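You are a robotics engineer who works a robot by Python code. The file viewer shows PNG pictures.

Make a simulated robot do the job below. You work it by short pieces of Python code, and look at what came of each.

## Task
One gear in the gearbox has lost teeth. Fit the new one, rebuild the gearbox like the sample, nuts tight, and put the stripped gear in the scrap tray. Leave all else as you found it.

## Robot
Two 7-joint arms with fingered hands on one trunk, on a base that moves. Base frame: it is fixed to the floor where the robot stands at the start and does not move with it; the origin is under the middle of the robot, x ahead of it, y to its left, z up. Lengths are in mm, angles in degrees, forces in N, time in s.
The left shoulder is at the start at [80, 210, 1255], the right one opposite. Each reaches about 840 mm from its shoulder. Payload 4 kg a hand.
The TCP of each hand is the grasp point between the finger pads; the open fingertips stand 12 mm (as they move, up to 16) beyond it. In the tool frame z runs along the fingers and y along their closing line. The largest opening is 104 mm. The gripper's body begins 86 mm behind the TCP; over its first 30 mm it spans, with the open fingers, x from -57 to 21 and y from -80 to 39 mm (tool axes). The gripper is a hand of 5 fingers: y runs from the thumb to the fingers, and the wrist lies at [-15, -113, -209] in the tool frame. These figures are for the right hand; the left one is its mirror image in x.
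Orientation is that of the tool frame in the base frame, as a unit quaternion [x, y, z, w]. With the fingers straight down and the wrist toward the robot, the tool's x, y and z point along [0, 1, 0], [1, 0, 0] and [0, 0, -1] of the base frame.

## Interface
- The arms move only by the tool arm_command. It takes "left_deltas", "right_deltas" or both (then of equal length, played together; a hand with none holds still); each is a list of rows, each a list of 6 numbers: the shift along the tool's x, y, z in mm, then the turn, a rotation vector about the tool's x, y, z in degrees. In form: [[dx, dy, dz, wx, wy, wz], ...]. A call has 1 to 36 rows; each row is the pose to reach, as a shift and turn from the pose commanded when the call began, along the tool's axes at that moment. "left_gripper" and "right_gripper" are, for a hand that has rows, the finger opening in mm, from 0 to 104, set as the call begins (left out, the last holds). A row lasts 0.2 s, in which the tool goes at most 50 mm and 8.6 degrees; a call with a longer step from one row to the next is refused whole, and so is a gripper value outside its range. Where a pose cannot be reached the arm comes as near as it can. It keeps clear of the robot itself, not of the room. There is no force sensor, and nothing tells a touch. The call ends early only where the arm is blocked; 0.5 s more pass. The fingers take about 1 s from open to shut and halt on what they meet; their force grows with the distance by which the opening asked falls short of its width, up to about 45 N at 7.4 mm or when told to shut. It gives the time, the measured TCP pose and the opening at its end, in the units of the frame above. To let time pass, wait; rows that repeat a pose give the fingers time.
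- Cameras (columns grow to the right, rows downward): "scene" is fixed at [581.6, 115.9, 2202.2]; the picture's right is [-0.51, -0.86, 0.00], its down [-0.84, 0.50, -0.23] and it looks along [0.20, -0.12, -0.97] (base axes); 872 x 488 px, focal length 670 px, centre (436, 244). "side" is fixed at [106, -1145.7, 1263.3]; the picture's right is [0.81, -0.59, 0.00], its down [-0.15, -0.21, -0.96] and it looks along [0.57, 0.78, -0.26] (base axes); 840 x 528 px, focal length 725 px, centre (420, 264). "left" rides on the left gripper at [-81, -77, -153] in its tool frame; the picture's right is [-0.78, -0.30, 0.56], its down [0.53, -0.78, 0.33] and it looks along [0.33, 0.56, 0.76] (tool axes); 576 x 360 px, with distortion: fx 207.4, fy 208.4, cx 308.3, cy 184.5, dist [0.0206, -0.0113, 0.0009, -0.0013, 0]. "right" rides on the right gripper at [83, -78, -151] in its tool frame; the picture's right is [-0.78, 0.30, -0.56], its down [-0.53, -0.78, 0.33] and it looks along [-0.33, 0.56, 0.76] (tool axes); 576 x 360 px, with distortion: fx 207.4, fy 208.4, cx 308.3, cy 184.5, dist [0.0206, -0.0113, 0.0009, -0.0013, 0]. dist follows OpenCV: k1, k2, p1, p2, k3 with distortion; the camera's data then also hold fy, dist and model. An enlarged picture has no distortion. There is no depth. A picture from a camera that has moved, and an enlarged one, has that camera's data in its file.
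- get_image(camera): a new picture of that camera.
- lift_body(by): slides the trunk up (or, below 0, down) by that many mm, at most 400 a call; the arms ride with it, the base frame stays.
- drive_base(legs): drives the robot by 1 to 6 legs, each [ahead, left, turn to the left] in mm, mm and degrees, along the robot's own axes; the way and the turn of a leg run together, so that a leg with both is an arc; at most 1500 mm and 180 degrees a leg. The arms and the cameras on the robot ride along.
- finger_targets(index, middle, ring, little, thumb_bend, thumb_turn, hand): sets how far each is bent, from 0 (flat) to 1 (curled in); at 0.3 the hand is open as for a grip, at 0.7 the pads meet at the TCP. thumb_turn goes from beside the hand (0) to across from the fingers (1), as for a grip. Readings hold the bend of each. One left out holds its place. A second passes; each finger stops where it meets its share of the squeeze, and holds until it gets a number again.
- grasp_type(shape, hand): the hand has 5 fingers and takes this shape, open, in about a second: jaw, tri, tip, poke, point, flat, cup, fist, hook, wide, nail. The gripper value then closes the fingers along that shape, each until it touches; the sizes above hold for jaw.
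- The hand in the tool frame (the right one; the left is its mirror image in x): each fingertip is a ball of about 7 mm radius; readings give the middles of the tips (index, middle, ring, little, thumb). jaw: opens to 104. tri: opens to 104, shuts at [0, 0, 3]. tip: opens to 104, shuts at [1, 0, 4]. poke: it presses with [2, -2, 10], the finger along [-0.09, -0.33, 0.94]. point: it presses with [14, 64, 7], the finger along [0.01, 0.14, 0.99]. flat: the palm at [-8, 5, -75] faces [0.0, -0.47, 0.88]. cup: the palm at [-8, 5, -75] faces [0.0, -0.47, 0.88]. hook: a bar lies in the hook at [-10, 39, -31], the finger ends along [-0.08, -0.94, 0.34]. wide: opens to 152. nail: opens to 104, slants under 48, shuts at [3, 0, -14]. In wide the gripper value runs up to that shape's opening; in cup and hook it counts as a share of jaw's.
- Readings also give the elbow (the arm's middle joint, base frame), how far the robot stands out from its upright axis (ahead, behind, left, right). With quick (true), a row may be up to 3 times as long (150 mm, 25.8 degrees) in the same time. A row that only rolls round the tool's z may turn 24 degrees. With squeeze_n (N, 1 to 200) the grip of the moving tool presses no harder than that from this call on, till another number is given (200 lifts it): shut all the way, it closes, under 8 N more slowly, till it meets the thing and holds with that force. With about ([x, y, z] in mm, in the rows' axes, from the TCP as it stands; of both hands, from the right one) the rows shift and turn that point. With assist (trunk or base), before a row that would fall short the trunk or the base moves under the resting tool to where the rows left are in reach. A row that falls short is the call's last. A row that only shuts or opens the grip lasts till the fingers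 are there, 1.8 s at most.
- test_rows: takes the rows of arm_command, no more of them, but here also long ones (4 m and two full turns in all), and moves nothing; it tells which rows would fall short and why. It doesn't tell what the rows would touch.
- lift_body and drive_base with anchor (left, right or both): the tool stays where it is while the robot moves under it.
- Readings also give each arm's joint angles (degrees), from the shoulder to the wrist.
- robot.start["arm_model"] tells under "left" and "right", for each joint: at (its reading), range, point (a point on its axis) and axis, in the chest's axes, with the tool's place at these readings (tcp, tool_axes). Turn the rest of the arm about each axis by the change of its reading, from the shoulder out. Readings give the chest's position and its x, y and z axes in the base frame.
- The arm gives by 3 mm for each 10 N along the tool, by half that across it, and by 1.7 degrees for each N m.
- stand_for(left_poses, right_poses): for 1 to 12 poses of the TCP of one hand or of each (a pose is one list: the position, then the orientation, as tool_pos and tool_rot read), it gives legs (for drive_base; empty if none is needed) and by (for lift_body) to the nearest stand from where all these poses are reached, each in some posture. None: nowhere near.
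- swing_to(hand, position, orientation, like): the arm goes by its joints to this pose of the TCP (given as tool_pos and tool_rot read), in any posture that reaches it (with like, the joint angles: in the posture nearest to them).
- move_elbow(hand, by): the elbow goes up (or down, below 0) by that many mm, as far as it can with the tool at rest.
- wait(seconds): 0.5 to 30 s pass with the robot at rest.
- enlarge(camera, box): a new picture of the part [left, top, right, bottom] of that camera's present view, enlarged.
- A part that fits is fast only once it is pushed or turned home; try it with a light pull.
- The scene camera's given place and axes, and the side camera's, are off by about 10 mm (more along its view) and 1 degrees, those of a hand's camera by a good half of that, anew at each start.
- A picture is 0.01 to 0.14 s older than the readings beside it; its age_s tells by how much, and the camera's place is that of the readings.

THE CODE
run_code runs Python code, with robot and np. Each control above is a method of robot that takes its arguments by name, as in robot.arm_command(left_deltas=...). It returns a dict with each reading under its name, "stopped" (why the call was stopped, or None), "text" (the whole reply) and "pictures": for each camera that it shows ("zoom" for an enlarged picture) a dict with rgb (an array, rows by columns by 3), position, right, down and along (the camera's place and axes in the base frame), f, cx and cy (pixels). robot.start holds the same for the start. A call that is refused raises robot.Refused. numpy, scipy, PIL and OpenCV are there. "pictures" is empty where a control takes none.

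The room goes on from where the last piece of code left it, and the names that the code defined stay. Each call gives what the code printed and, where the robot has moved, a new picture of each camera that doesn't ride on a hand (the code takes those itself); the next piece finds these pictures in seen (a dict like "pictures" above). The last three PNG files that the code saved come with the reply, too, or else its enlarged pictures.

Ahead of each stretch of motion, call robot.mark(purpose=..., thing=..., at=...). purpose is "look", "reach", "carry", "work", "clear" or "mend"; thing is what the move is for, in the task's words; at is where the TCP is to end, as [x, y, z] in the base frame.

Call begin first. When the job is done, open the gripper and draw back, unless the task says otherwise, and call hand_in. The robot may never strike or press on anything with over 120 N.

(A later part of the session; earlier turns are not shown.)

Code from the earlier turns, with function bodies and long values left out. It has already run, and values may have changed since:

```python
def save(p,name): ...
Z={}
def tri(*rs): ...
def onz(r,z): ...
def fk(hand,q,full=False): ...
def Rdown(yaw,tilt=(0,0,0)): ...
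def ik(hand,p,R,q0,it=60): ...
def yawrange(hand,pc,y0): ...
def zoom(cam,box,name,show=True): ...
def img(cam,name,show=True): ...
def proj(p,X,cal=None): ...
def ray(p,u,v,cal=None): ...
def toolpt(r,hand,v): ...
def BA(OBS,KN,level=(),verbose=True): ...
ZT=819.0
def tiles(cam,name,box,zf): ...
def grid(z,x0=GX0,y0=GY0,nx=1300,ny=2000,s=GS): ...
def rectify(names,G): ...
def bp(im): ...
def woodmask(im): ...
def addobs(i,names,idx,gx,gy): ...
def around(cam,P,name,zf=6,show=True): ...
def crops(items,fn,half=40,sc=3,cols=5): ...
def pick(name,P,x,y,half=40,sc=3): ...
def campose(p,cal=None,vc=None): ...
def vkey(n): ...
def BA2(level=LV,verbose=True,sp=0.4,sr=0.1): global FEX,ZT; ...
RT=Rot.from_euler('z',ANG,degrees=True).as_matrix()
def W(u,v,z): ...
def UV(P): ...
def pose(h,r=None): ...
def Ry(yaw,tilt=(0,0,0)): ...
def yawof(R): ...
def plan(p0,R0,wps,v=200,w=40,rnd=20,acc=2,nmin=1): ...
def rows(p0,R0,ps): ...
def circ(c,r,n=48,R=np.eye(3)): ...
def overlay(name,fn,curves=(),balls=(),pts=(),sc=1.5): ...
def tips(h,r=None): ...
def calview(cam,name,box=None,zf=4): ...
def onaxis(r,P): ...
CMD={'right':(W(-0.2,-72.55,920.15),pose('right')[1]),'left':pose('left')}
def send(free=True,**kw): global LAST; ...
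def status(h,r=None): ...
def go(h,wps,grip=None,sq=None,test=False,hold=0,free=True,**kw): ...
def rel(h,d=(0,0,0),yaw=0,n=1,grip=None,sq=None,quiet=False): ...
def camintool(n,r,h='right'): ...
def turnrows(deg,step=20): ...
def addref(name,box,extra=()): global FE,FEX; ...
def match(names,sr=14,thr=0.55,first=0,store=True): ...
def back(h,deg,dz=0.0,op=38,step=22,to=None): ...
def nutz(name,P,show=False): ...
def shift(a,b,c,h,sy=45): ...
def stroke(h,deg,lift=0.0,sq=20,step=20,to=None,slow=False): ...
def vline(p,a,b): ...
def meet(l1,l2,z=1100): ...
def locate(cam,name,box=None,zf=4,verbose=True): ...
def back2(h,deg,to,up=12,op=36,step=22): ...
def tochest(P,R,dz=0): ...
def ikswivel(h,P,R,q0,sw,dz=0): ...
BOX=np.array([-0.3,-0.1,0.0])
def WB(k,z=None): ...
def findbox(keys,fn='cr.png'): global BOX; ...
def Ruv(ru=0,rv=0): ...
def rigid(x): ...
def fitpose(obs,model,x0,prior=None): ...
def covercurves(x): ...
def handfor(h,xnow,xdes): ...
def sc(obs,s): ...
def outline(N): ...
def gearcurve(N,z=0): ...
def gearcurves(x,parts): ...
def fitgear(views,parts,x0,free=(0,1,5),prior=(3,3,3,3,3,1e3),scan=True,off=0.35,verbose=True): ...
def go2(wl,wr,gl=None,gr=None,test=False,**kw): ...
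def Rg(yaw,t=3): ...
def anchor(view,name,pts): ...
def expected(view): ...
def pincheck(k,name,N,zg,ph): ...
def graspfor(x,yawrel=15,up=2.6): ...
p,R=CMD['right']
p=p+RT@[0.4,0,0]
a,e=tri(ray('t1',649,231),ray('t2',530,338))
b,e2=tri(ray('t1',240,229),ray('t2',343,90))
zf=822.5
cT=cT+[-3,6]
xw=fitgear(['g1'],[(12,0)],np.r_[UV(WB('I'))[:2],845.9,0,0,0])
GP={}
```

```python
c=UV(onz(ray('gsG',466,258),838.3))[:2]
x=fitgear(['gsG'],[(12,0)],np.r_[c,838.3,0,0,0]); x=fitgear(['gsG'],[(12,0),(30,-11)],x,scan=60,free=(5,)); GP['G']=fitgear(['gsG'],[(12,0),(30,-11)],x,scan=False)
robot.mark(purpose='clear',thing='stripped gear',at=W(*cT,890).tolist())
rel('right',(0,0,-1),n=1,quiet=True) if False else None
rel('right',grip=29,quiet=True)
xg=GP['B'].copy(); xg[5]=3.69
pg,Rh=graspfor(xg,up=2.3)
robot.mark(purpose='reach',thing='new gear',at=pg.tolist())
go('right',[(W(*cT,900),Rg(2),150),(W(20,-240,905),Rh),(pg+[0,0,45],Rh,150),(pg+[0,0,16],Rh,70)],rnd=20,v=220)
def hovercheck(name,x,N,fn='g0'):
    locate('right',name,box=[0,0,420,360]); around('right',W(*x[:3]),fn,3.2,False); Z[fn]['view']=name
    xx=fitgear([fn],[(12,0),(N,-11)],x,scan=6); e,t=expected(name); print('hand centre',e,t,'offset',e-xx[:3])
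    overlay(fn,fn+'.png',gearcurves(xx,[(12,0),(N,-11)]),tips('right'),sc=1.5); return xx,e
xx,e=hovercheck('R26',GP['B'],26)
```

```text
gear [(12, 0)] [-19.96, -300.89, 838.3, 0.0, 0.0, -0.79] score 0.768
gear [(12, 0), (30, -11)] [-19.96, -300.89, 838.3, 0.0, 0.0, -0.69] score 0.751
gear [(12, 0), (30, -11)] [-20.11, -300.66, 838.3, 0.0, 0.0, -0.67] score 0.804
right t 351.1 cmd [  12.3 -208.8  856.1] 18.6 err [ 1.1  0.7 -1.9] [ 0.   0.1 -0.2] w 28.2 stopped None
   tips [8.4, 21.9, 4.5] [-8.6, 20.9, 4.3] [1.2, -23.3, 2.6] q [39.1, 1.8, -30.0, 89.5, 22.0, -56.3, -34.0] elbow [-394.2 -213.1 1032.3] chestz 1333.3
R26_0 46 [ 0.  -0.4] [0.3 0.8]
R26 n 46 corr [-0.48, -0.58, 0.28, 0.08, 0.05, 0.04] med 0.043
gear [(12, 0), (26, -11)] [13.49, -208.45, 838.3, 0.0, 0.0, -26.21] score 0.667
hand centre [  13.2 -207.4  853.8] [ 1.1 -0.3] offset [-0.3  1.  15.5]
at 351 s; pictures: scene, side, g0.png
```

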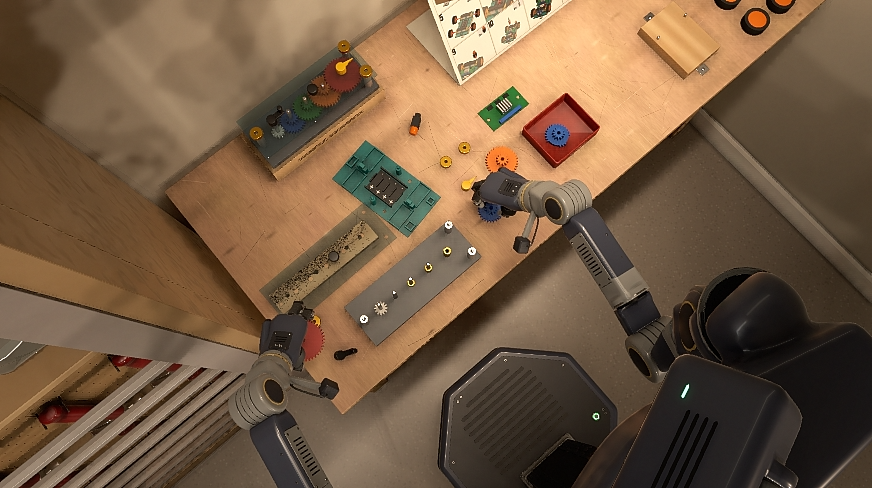

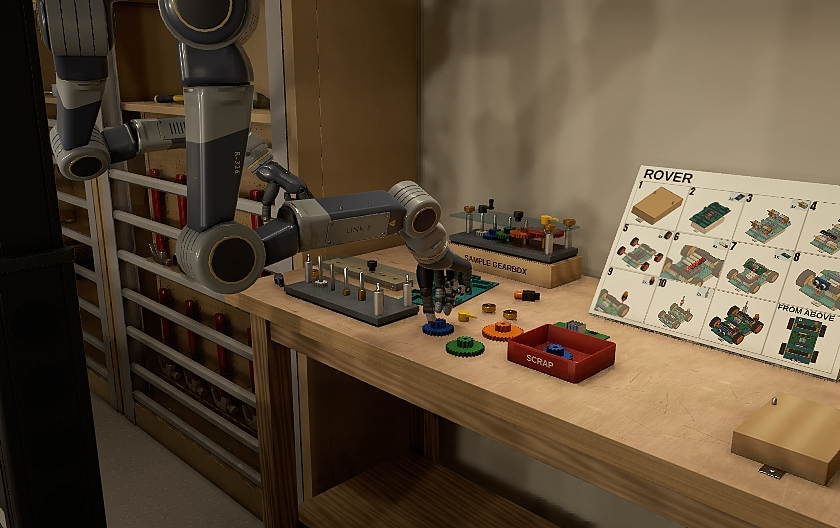

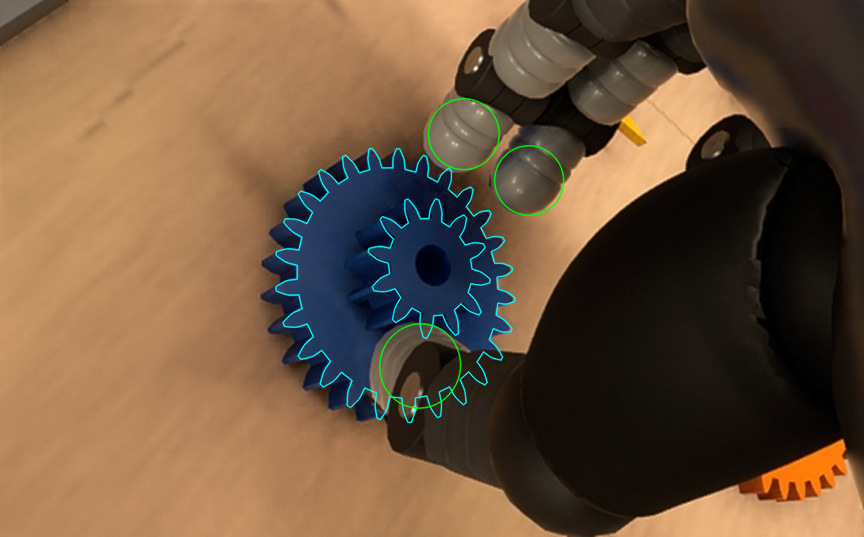

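```python
rel('right',(1.8,-0.5,-15.8),n=4)
rel('right',grip=20.5,sq=20)
xx,e=hovercheck('R27',GP['B'],26)
around('side',W(*xx[:3]),'p0',10,False); overlay('p0','p0.png',gearcurves(xx,[(12,0),(26,-11)]),tips('right'),sc=1.2)
```

```text
right t 352.4 cmd [  14.1 -209.3  840.3] 18.6 err [0.8 1.1 1.1] [ 0.1 -0.  -0.2] w 28.3 stopped None
   tips [8.4, 21.9, 4.5] [-8.6, 20.9, 4.3] [1.2, -23.3, 2.6] q [38.8, 2.2, -30.0, 86.3, 22.7, -53.6, -34.8] elbow [-395.8 -217.6 1035.4] chestz 1333.6
right t 353.3 cmd [  14.1 -209.3  840.3] 18.6 err [ 1.  -0.2 -0.5] [-0.1  0.1 -0.1] w 19.6 stopped None
   tips [7.9, 15.7, 4.5] [-8.8, 16.3, 2.9] [-0.1, -16.4, 1.3] q [38.8, 2.2, -30.0, 86.2, 22.8, -53.5, -35.0] elbow [-395.8 -217.6 1035.4] chestz 1334.5
R27_0 36 [-0.1 -4.5] [0.9 1.7]
R27 n 36 corr [-1.28, -0.17, -1.6, 0.04, 0.02, 0.02] med 0.045
gear [(12, 0), (26, -11)] [16.51, -207.58, 838.3, 0.0, 0.0, -27.61] score 0.544
hand centre [  15.9 -207.5  839.1] [ 1.  -0.3] offset [-0.7  0.   0.8]
at 353 s; pictures: scene, side, g0.png, p0.png
```

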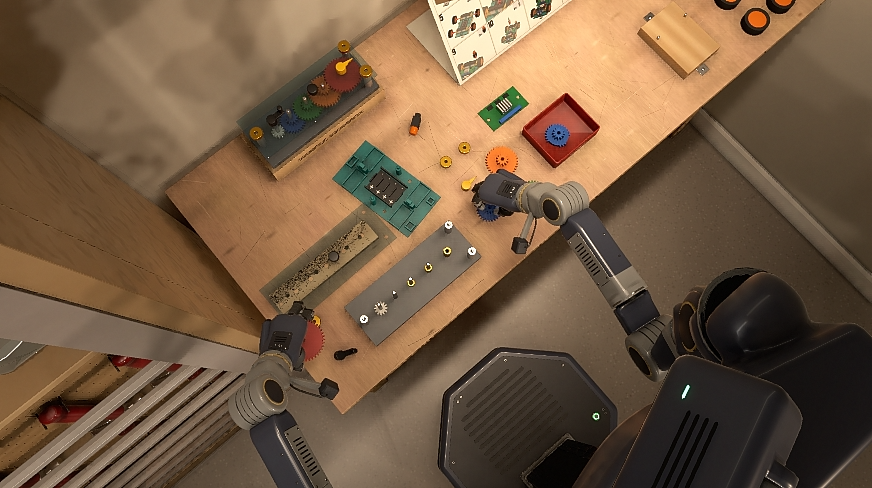

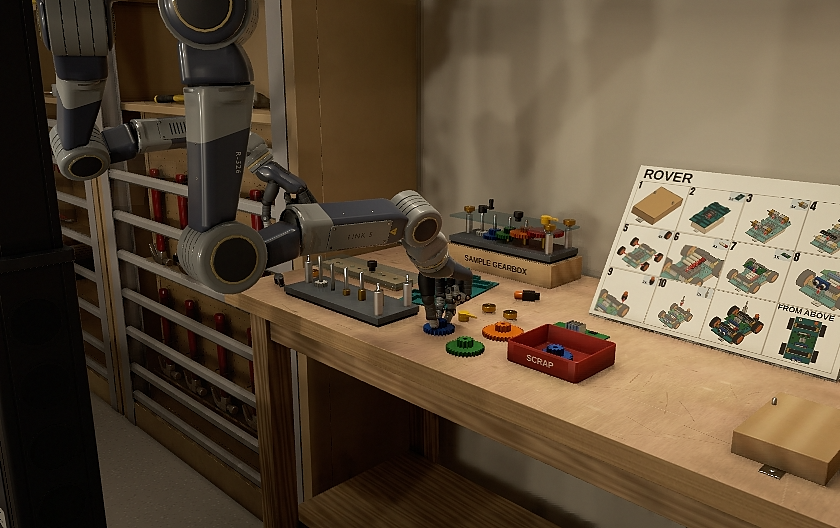

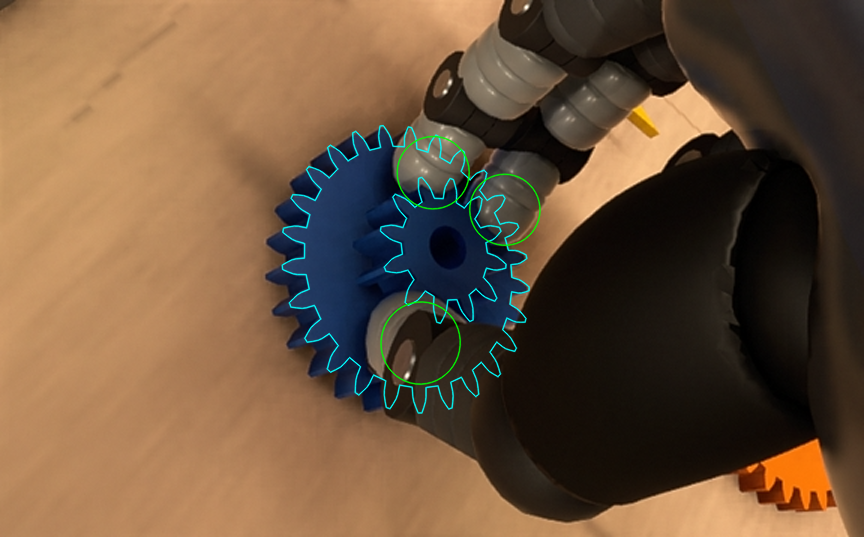

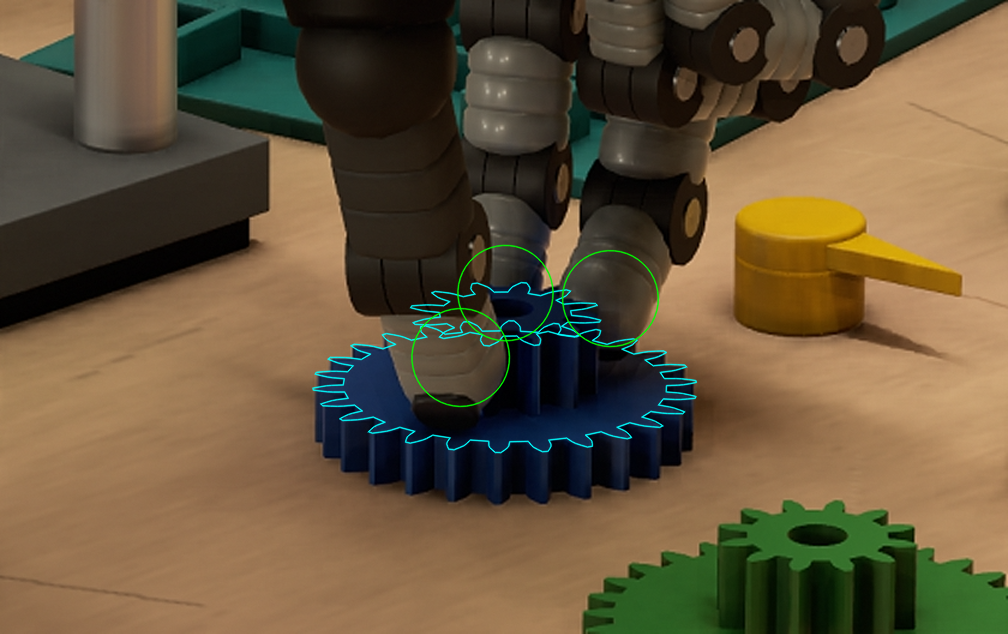

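```python
def meshphase(N1,p1,N2,near):
    al=-90+BOX[2]; per=360/N2; p=(180-N1*(p1-al))/N2+al+180
    return p+per*np.round((near-p)/per)
cB=UV(WB('B'))[:2]; phB=meshphase(12,xw[5],26,xx[5]); print(phB)
robot.mark(purpose='carry',thing='new gear',at=W(*cB,859).tolist())
wps=[handfor('right',xx,[xx[0],xx[1],900,0,0,xx[5]])+(130,),handfor('right',xx,[5,-130,938,0,0,phB]),handfor('right',xx,[cB[0],cB[1]-8,938,0,0,phB]),handfor('right',xx,[cB[0],cB[1],916,0,0,phB])+(60,)]
go('right',wps,rnd=20,v=200)
def inhand(name,x0,N,k,side=True):
    locate('right',name); around('right',W(*x0[:3]),'g0',3.2,False); Z['g0']['view']=name
    around('side',W(x0[0],x0[1],x0[2]-18),'p0',10,False)
    pa=[(12,0),(N,-11)]
    x=fitgear(['g0'],pa,x0,scan=8,verbose=False)
    x=fitgear(['g0','p0'] if side else ['g0'],pa,x,free=(0,1,2,3,4,5),scan=False,prior=(3,3,1.5,3,3,100))
    o,R=rigid(x); bot=UV(o-19*R[:,2]); print('bore bottom',bot,'pin',UV(WB(k)),'hand centre',expected(name))
    overlay('g0','g0.png',gearcurves(x,pa)+[circ(WB(j),2.5) for j in 'IBGO'],sc=1.5)
    overlay('p0','p0.png',gearcurves(x,pa+[(N,-19)])+[circ(WB(j),2.5) for j in 'IBGO'],sc=1.3); return x
x=inhand('R28',np.r_[cB,916,0,0,phB],26,'B')
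```

```text
-23.226188528767096
right t 357.0 cmd [ -3.6  63.3 917.8] 23.0 err [-0.7 -1.1 -0.8] [0.3 0.1 0.2] w 18.4 stopped None
   tips [10.0, 16.9, 4.0] [-7.5, 16.7, 4.1] [0.3, -18.8, 3.8] q [1.7, 19.7, -50.9, 88.0, -3.3, -64.5, 29.7] elbow [-300.1 -231.3 1046.6] chestz 1334.9
R28_0 109 [-0.7 -2.5] [0.3 0.6]
R28 n 109 corr [-0.63, -0.29, -0.19, -0.0, 0.09, 0.01] med 0.055
gear [(12, 0), (26, -11)] [-2.22, 66.75, 915.05, -2.22, 1.17, -28.54] score 0.319
bore bottom [ -2.6  66.  896.1] pin [ -1.1  65.5 892. ] hand centre (array([ -2.3,  62.9, 915. ]), array([ 1.4, -0.2]))
at 357 s; pictures: scene, side, g0.png, p0.png
```

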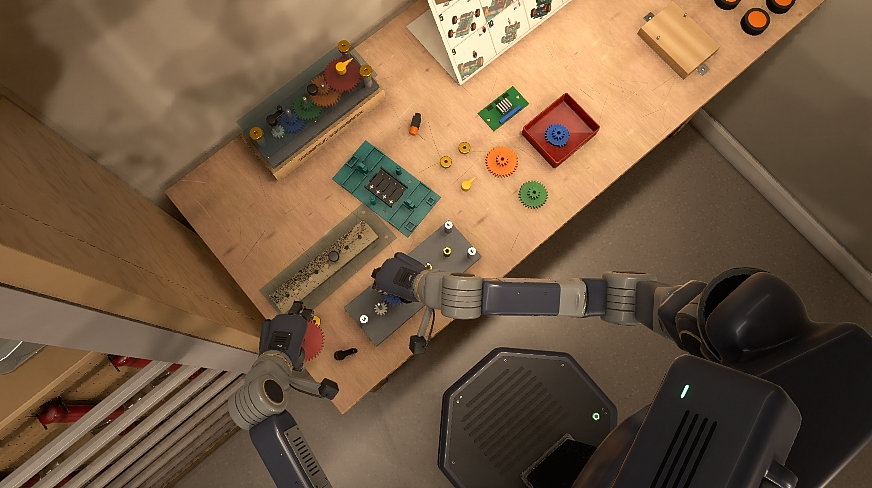

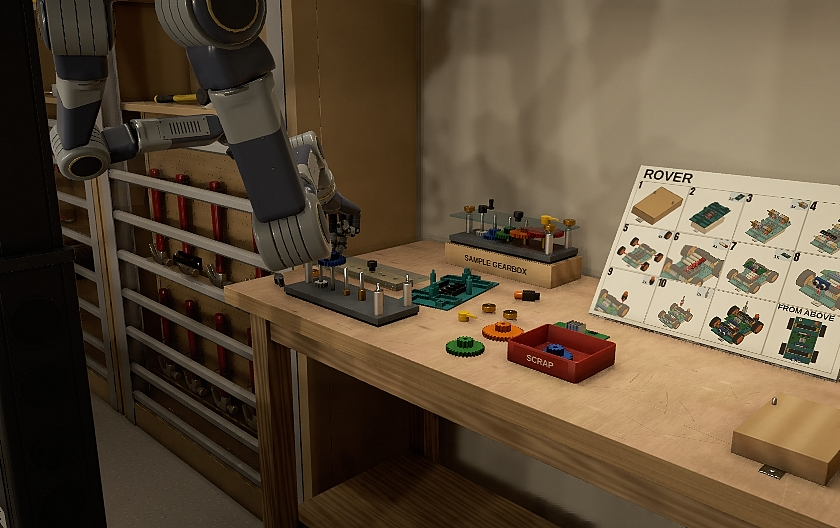

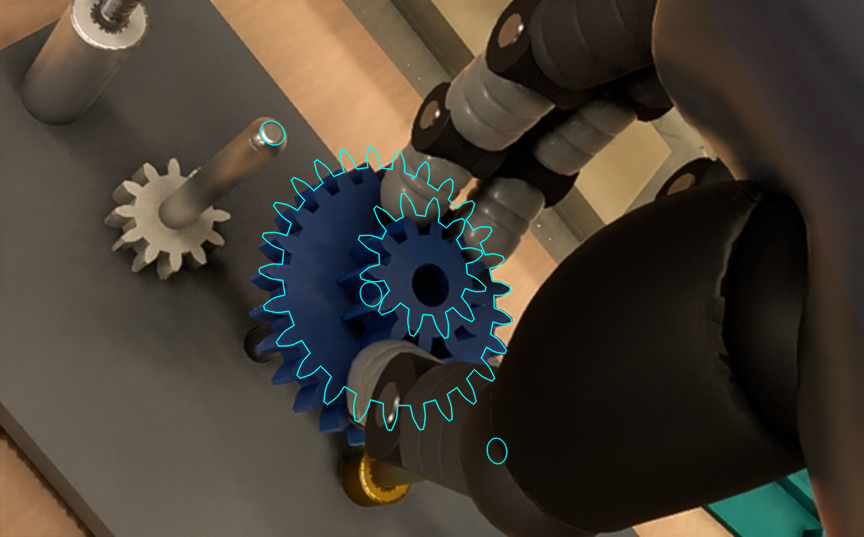

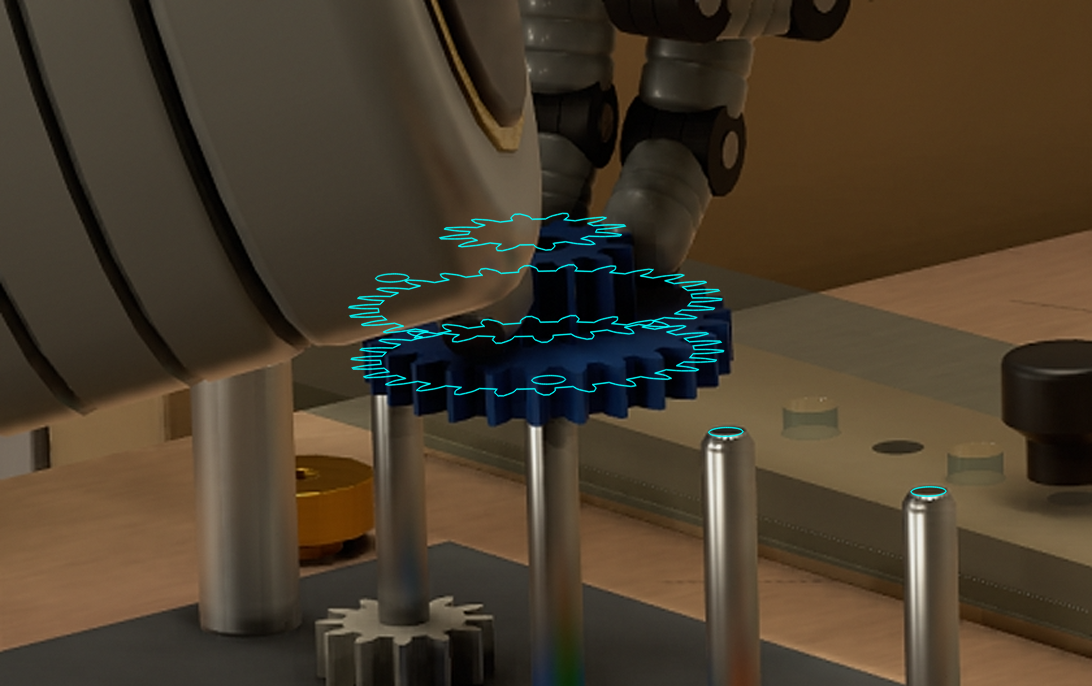

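```python
overlay('g0','g0.png',[],sc=1.5); overlay('p0','p0.png',[],sc=1.3)
```

```text
at 357 s; pictures: g0.png, p0.png
```

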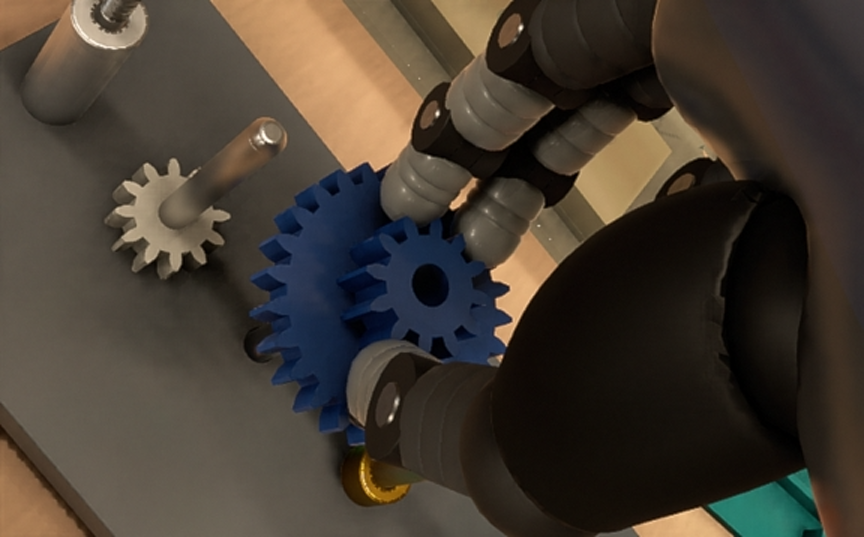

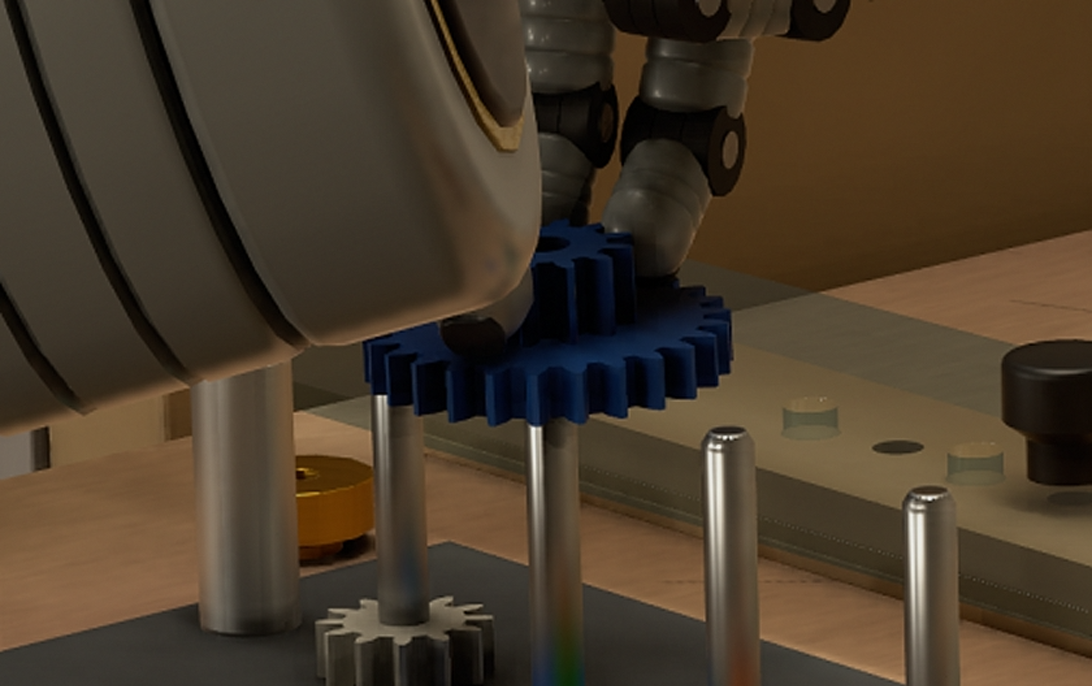

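```python
r1=ray(Z['g0'],429/1.5,285/1.5); r2=ray(Z['p0'],551/1.3,243/1.3)
print(tri(r1,r2)); 
for z in (910,911,912,913,914,915): print(z,UV(onz(r1,z)),UV(onz(r2,z)))
```

```text
(array([785.7,  60.6, 913.7]), [0.7, 0.7])
910 [ -0.8  62.2 910. ] [  7.8  75.3 910. ]
911 [ -1.5  62.4 911. ] [  5.4  72.2 911. ]
912 [ -2.2  62.6 912. ] [  2.9  69.  912. ]
913 [ -2.9  62.9 913. ] [  0.5  65.9 913. ]
914 [ -3.6  63.1 914. ] [ -2.   62.7 914. ]
915 [ -4.2  63.4 915. ] [ -4.4  59.6 915. ]
at 357 s; pictures: none, as the robot has not moved
```

```python
pa=[(12,0),(26,-11)]
res=[]
for z in (912.5,913.7,915):
    b=UV(onz(r1,z))
    x=fitgear(['g0'],pa,[b[0],b[1],z,0,0,0],scan=True)
    x=fitgear(['g0'],pa,x,free=(0,1,2,3,4,5),scan=False,prior=(3,3,3,3,3,100))
    x2=fitgear(['g0','p0'],pa,x,free=(0,1,2,3,4,5),scan=False,prior=(3,3,3,3,3,100))
    res.append((x,x2))
x=res[1][1]
overlay('g0','g0.png',gearcurves(x,pa)+[circ(WB(j),2.5) for j in 'IBGO'],sc=1.5)
overlay('p0','p0.png',gearcurves(x,pa+[(26,-19)])+[circ(WB(j),2.5) for j in 'IBGO'],sc=1.3)
```

```text
gear [(12, 0), (26, -11)] [-2.4, 62.88, 912.5, 0.0, 0.0, -21.88] score 0.601
gear [(12, 0), (26, -11)] [-3.12, 62.99, 913.45, 0.98, -0.68, -21.72] score 0.62
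gear [(12, 0), (26, -11)] [-3.13, 62.92, 913.09, 1.78, -2.2, -21.39] score 0.545
gear [(12, 0), (26, -11)] [-3.13, 63.15, 913.7, 0.0, 0.0, -21.86] score 0.608
gear [(12, 0), (26, -11)] [-3.17, 63.01, 913.54, 1.03, -0.66, -21.71] score 0.62
gear [(12, 0), (26, -11)] [-3.08, 62.93, 913.01, 1.44, -2.26, -21.58] score 0.547
gear [(12, 0), (26, -11)] [-3.97, 63.48, 915.0, 0.0, 0.0, -21.8] score 0.599
gear [(12, 0), (26, -11)] [-3.37, 63.1, 913.89, 1.07, -0.48, -21.68] score 0.62
gear [(12, 0), (26, -11)] [-3.14, 62.92, 913.1, 1.79, -2.18, -21.39] score 0.545
at 357 s; pictures: g0.png, p0.png
```

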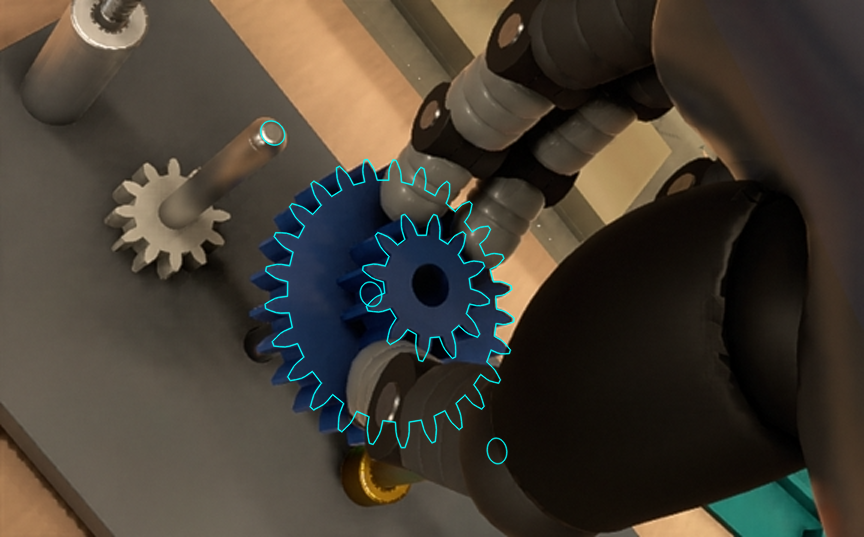

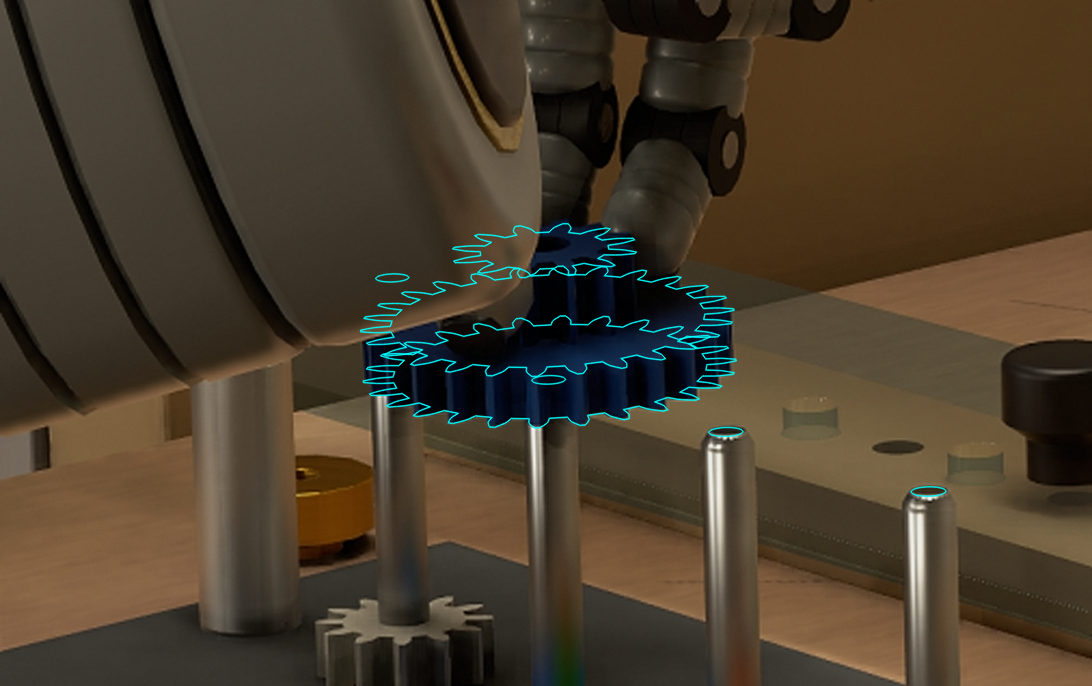

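```python
xn=np.array([-3.15,62.97,913.3,1.2,-1.3,-21.6])
pb=UV(WB('B'))
P,R=handfor('right',xn,[pb[0],pb[1],913.0,0,0,phB])
robot.mark(purpose='carry',thing='new gear onto its pin',at=[float(a) for a in P-[0,0,56]])
go('right',[(P,R)],free=False)
x=inhand('R29',np.array([pb[0],pb[1],913.0,0,0,phB]),26,'B')
```

```text
right t 357.9 cmd [ -1.4  65.9 917.5] 21.4 err [-1.1 -0.8  0.2] [-0.3  0.   0.1] w 18.4 stopped None
   tips [10.0, 16.9, 4.0] [-7.5, 16.7, 4.1] [0.3, -18.8, 3.8] q [-1.1, 22.3, -50.5, 86.2, -3.3, -67.7, 33.0] elbow [-279.7 -224.2 1052.4] chestz 1334.9
R29_0 110 [ 0.8 -1.6] [0.3 0.5]
R29 n 110 corr [0.24, 0.86, -0.94, 0.06, 0.02, 0.03] med 0.048
gear [(12, 0), (26, -11)] [-1.16, 65.71, 913.02, 0.15, -0.15, -23.26] score 0.558
bore bottom [ -1.1  65.8 894. ] pin [ -1.1  65.5 892. ] hand centre (array([ -0.5,  65.7, 915.2]), array([-0.1,  1.1]))
at 358 s; pictures: scene, side, g0.png, p0.png
```

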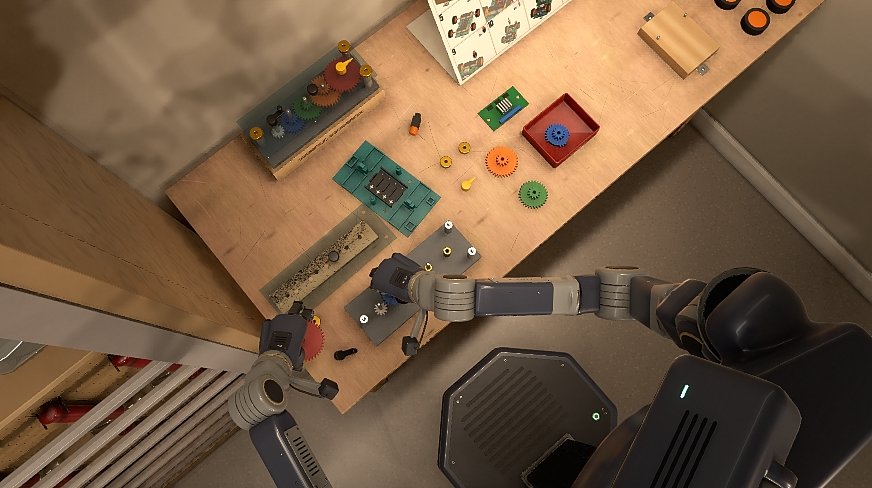

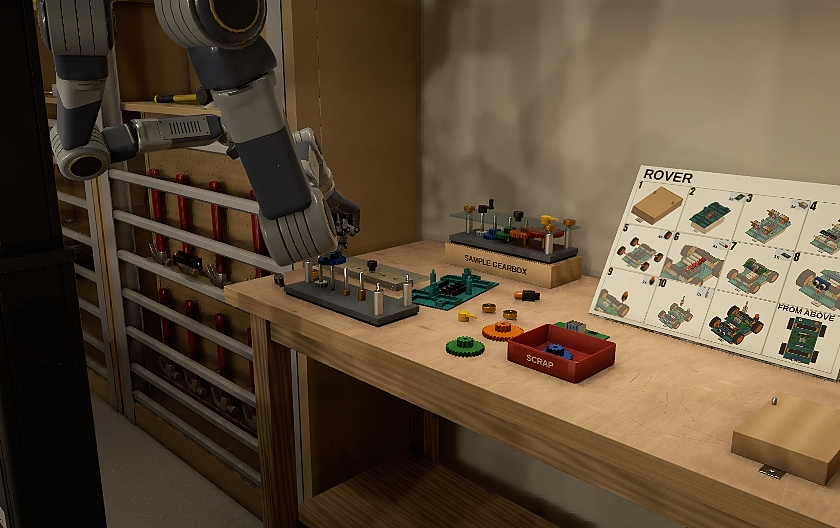

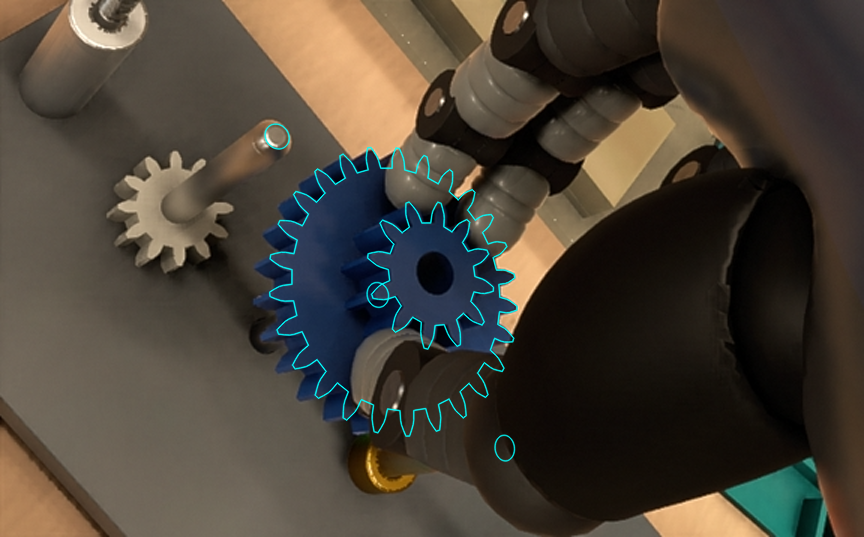

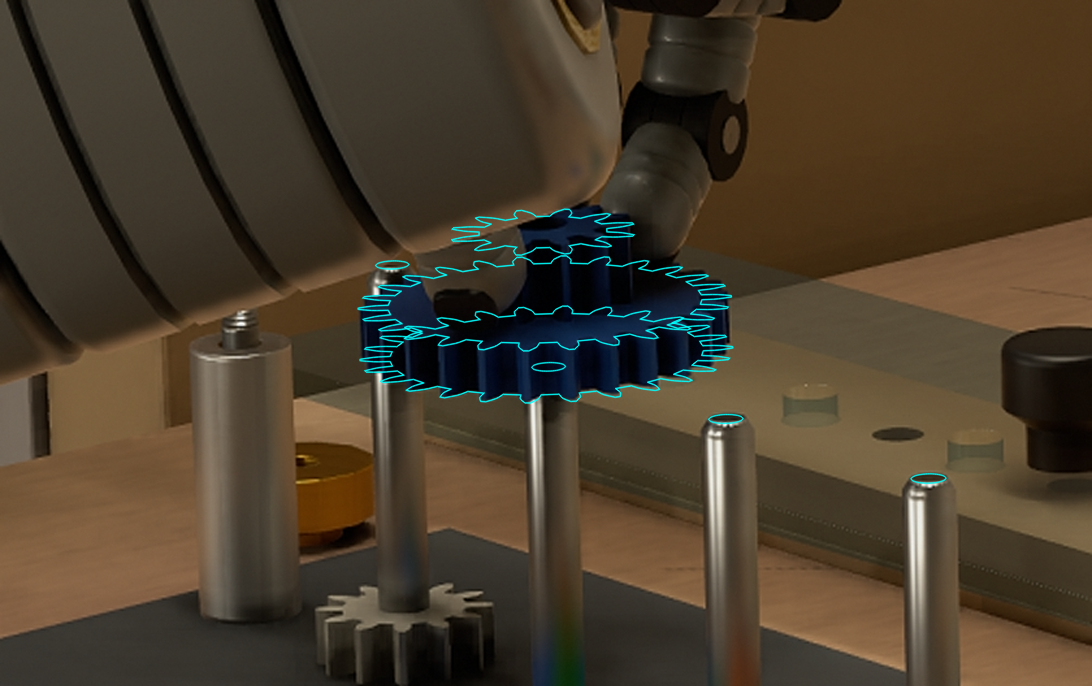

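```python
def slide(h,dzs,d=(0,0),yaw=0,**kw):
    p0,R0=CMD[h]; ax=R0.T@np.array([0,0,1.]); T=dzs[-1]
    rw=[np.r_[R0.T@(RT@np.array([d[0]*z/T,d[1]*z/T,z])),ax*yaw*z/T].round(3).tolist() for z in dzs]
    r=send(free=False,**{h+'_deltas':rw},**kw); status(h); return r
slide('right',[-2,-4.5,-8,-14,-22,-31,-39,-44,-46])
x=inhand('R30',np.array([pb[0],pb[1],867.0,0,0,phB]),26,'B')
```

```text
right t 360.1 cmd [ -1.4  65.9 871.5] 21.4 err [ 0.4 -0.6 -1.4] [-0.3  0.   0.1] w 18.4 stopped None
   tips [10.0, 16.9, 4.0] [-7.5, 16.7, 4.1] [0.3, -18.8, 3.8] q [-1.4, 20.0, -50.6, 79.1, -5.8, -59.4, 34.5] elbow [-294.2 -227.8 1048.9] chestz 1334.9
R30_0 111 [-1.2 -1.1] [0.2 0.3]
R30 n 111 corr [-0.93, -0.75, -0.29, 0.04, -0.01, -0.06] med 0.043
gear [(12, 0), (26, -11)] [-0.81, 65.81, 867.02, -0.17, -0.23, -23.53] score 0.548
bore bottom [ -0.7  65.8 848. ] pin [ -1.1  65.5 892. ] hand centre (array([  0.1,  65.8, 869. ]), array([-0.2,  1.1]))
at 360 s; pictures: scene, side, g0.png, p0.png
```

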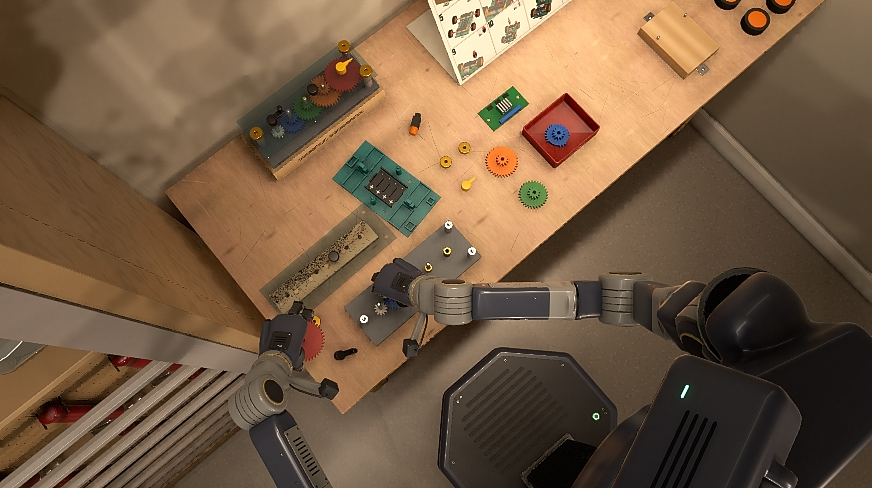

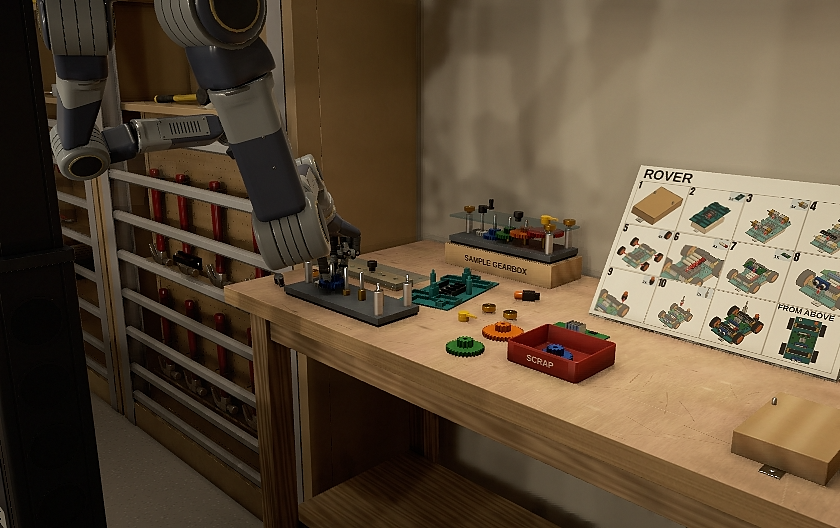

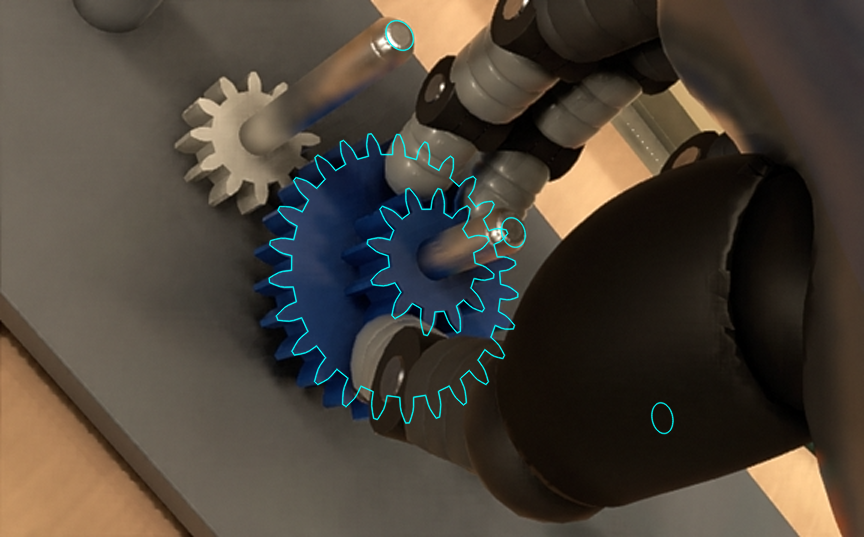

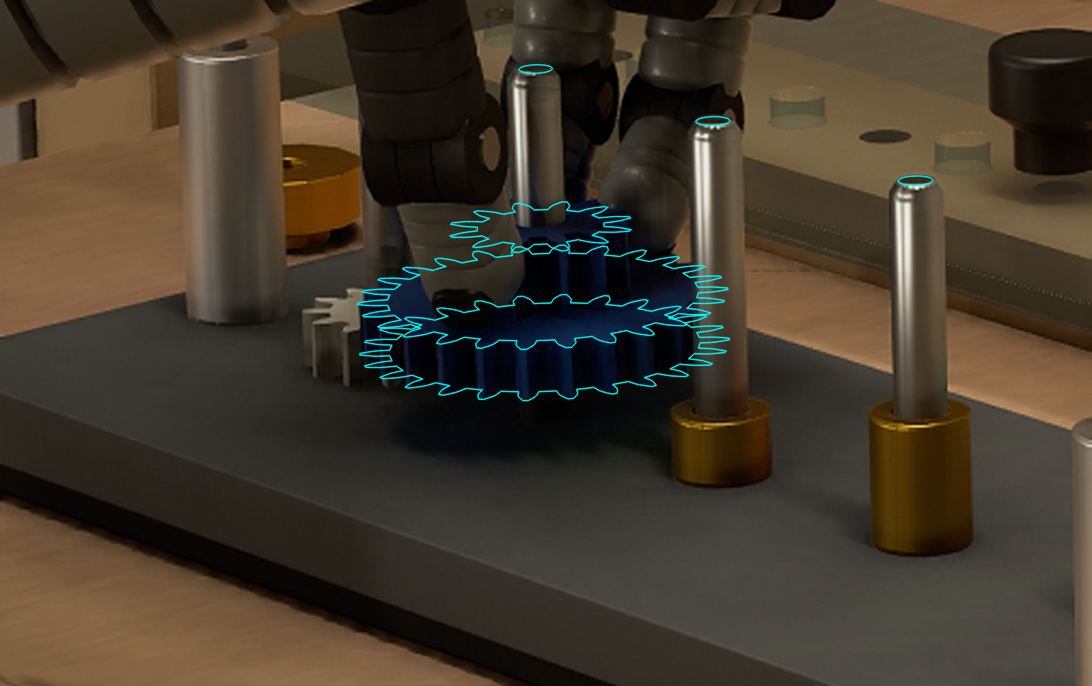

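```python
xw2=fitgear(['g0'],[(12,0)],xw,scan=10)
print('need',meshphase(12,xw2[5],26,x[5]),'have',x[5])
if abs(meshphase(12,xw2[5],26,x[5])-x[5])<0.8:
    slide('right',[-2,-4,-6.5,-9,-10.2])
    x=inhand('R31',np.array([pb[0],pb[1],857.0,0,0,x[5]]),26,'B')
```

```text
gear [(12, 0)] [-0.79, 103.62, 845.9, 0.0, 0.0, -8.7] score 0.794
need -23.474460895751562 have -23.52707735466739
right t 361.3 cmd [ -1.4  65.9 861.3] 21.4 err [-1.6  0.1 -0.7] [-0.3  0.   0.1] w 18.4 stopped None
   tips [10.0, 16.9, 4.0] [-7.5, 16.7, 4.1] [0.3, -18.8, 3.8] q [-1.6, 19.5, -50.7, 77.7, -6.5, -57.8, 35.1] elbow [-297.7 -224.6 1046.9] chestz 1334.9
R31_0 114 [-2.  -2.1] [0.4 0.5]
R31 n 114 corr [-0.35, -1.05, -0.36, -0.07, 0.03, -0.01] med 0.033
gear [(12, 0), (26, -11)] [-2.21, 66.1, 858.06, 0.01, -1.85, -22.51] score 0.54
bore bottom [ -1.6  66.1 839.1] pin [ -1.1  65.5 892. ] hand centre (array([ -1.3,  66.2, 859.5]), array([-0.2,  1.1]))
at 361 s; pictures: scene, side, g0.png, p0.png
```

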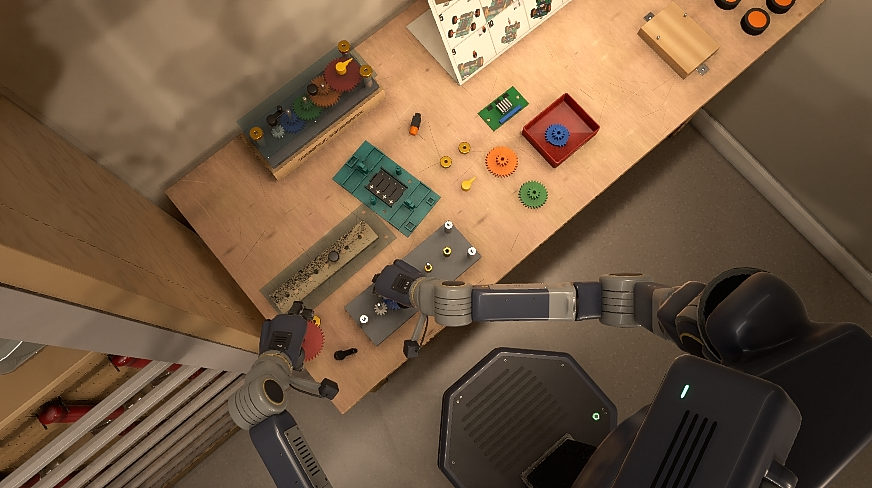

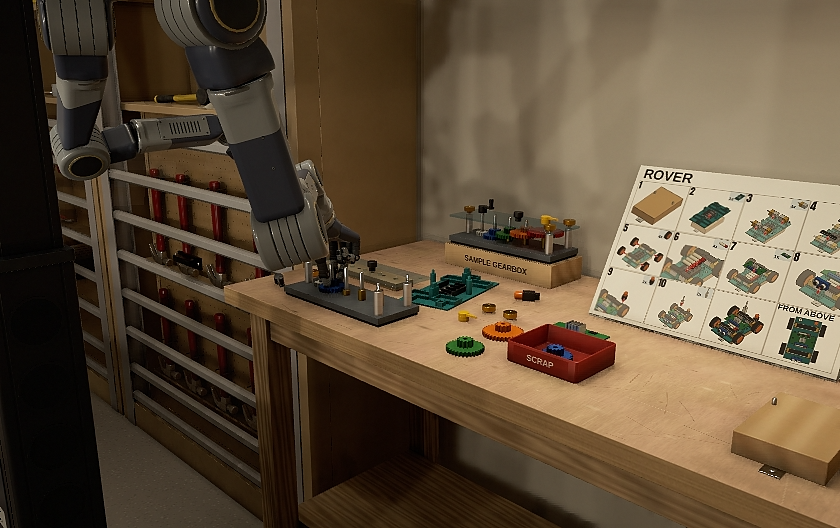

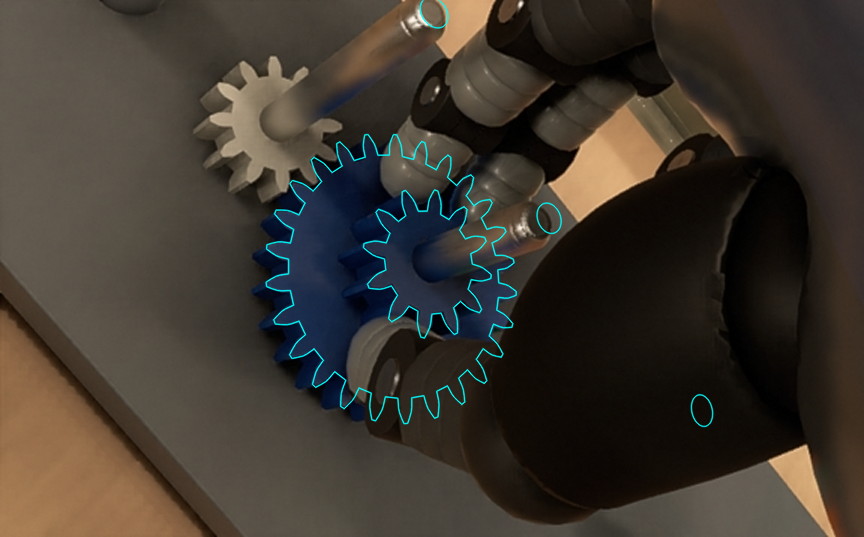

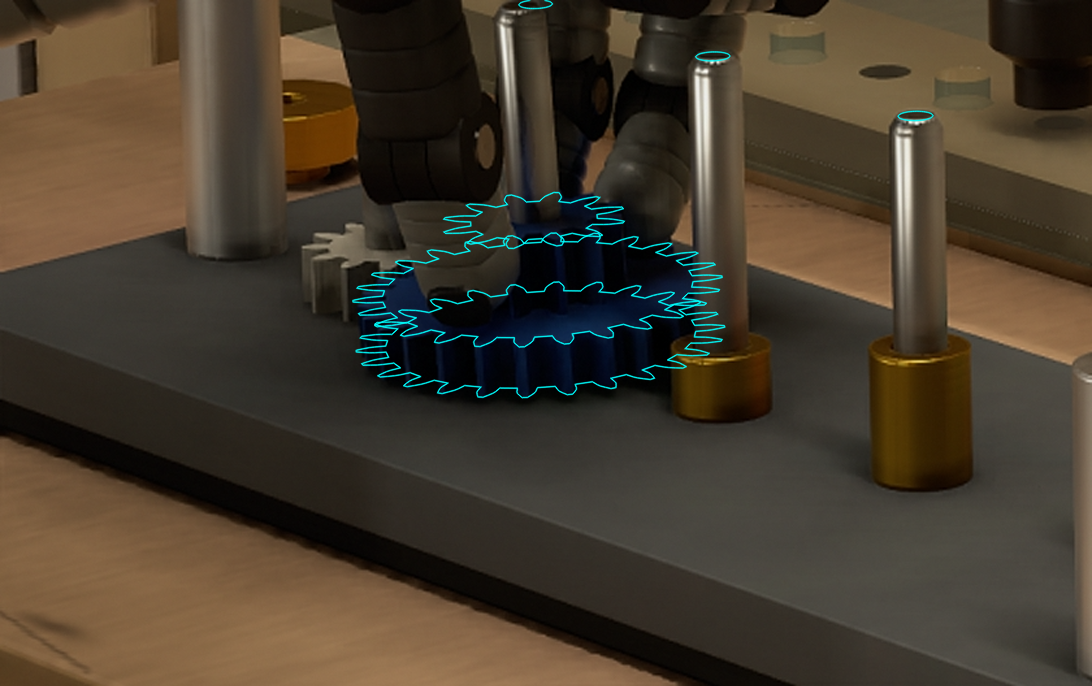

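```python
robot.mark(purpose='clear',thing='new gear',at=[float(a) for a in CMD['right'][0]+[0,0,60]])
rel('right',(0.9,-0.3,-0.5),n=1,quiet=True)
rel('right',(0,0,0),n=1,grip=30,quiet=True)
xg=np.array([*GP['G'][:2],ZT+19,0,0,-0.67]) if len(GP['G'])<6 else np.array(GP['G'])
print(GP,xg)
Pg,Rgx=graspfor(xg,up=2.3)
p,R=CMD['right']
robot.mark(purpose='reach',thing='green gear',at=[float(a) for a in Pg])
wps=[(p+[0,0,14],R,60),(p+[0,0,66],R),(Pg+[0,0,92],Rgx),(Pg+[0,0,26],Rgx)]
go('right',wps,test=True)
```

```text
{'B': array([  13.5, -208.5,  838.3,    0. ,    0. ,  -26.3]), 'G': array([ -20.1, -300.7,  838.3,    0. ,    0. ,   -0.7]), 'O': array([  79.3, -299.1,  838.3,    0. ,    0. ,   -0.5])} [ -20.1 -300.7  838.3    0.     0.    -0.7]
15 every row is in reach
right fingertips at the last pose, as now bent (base frame): [[838.0, -285.0, 864.0], [844.0, -301.0, 864.0], [821.0, -328.0, 922.0], [824.0, -340.0, 928.0], [800.0, -311.0, 862.0]]
at 363 s; pictures: scene, side
```

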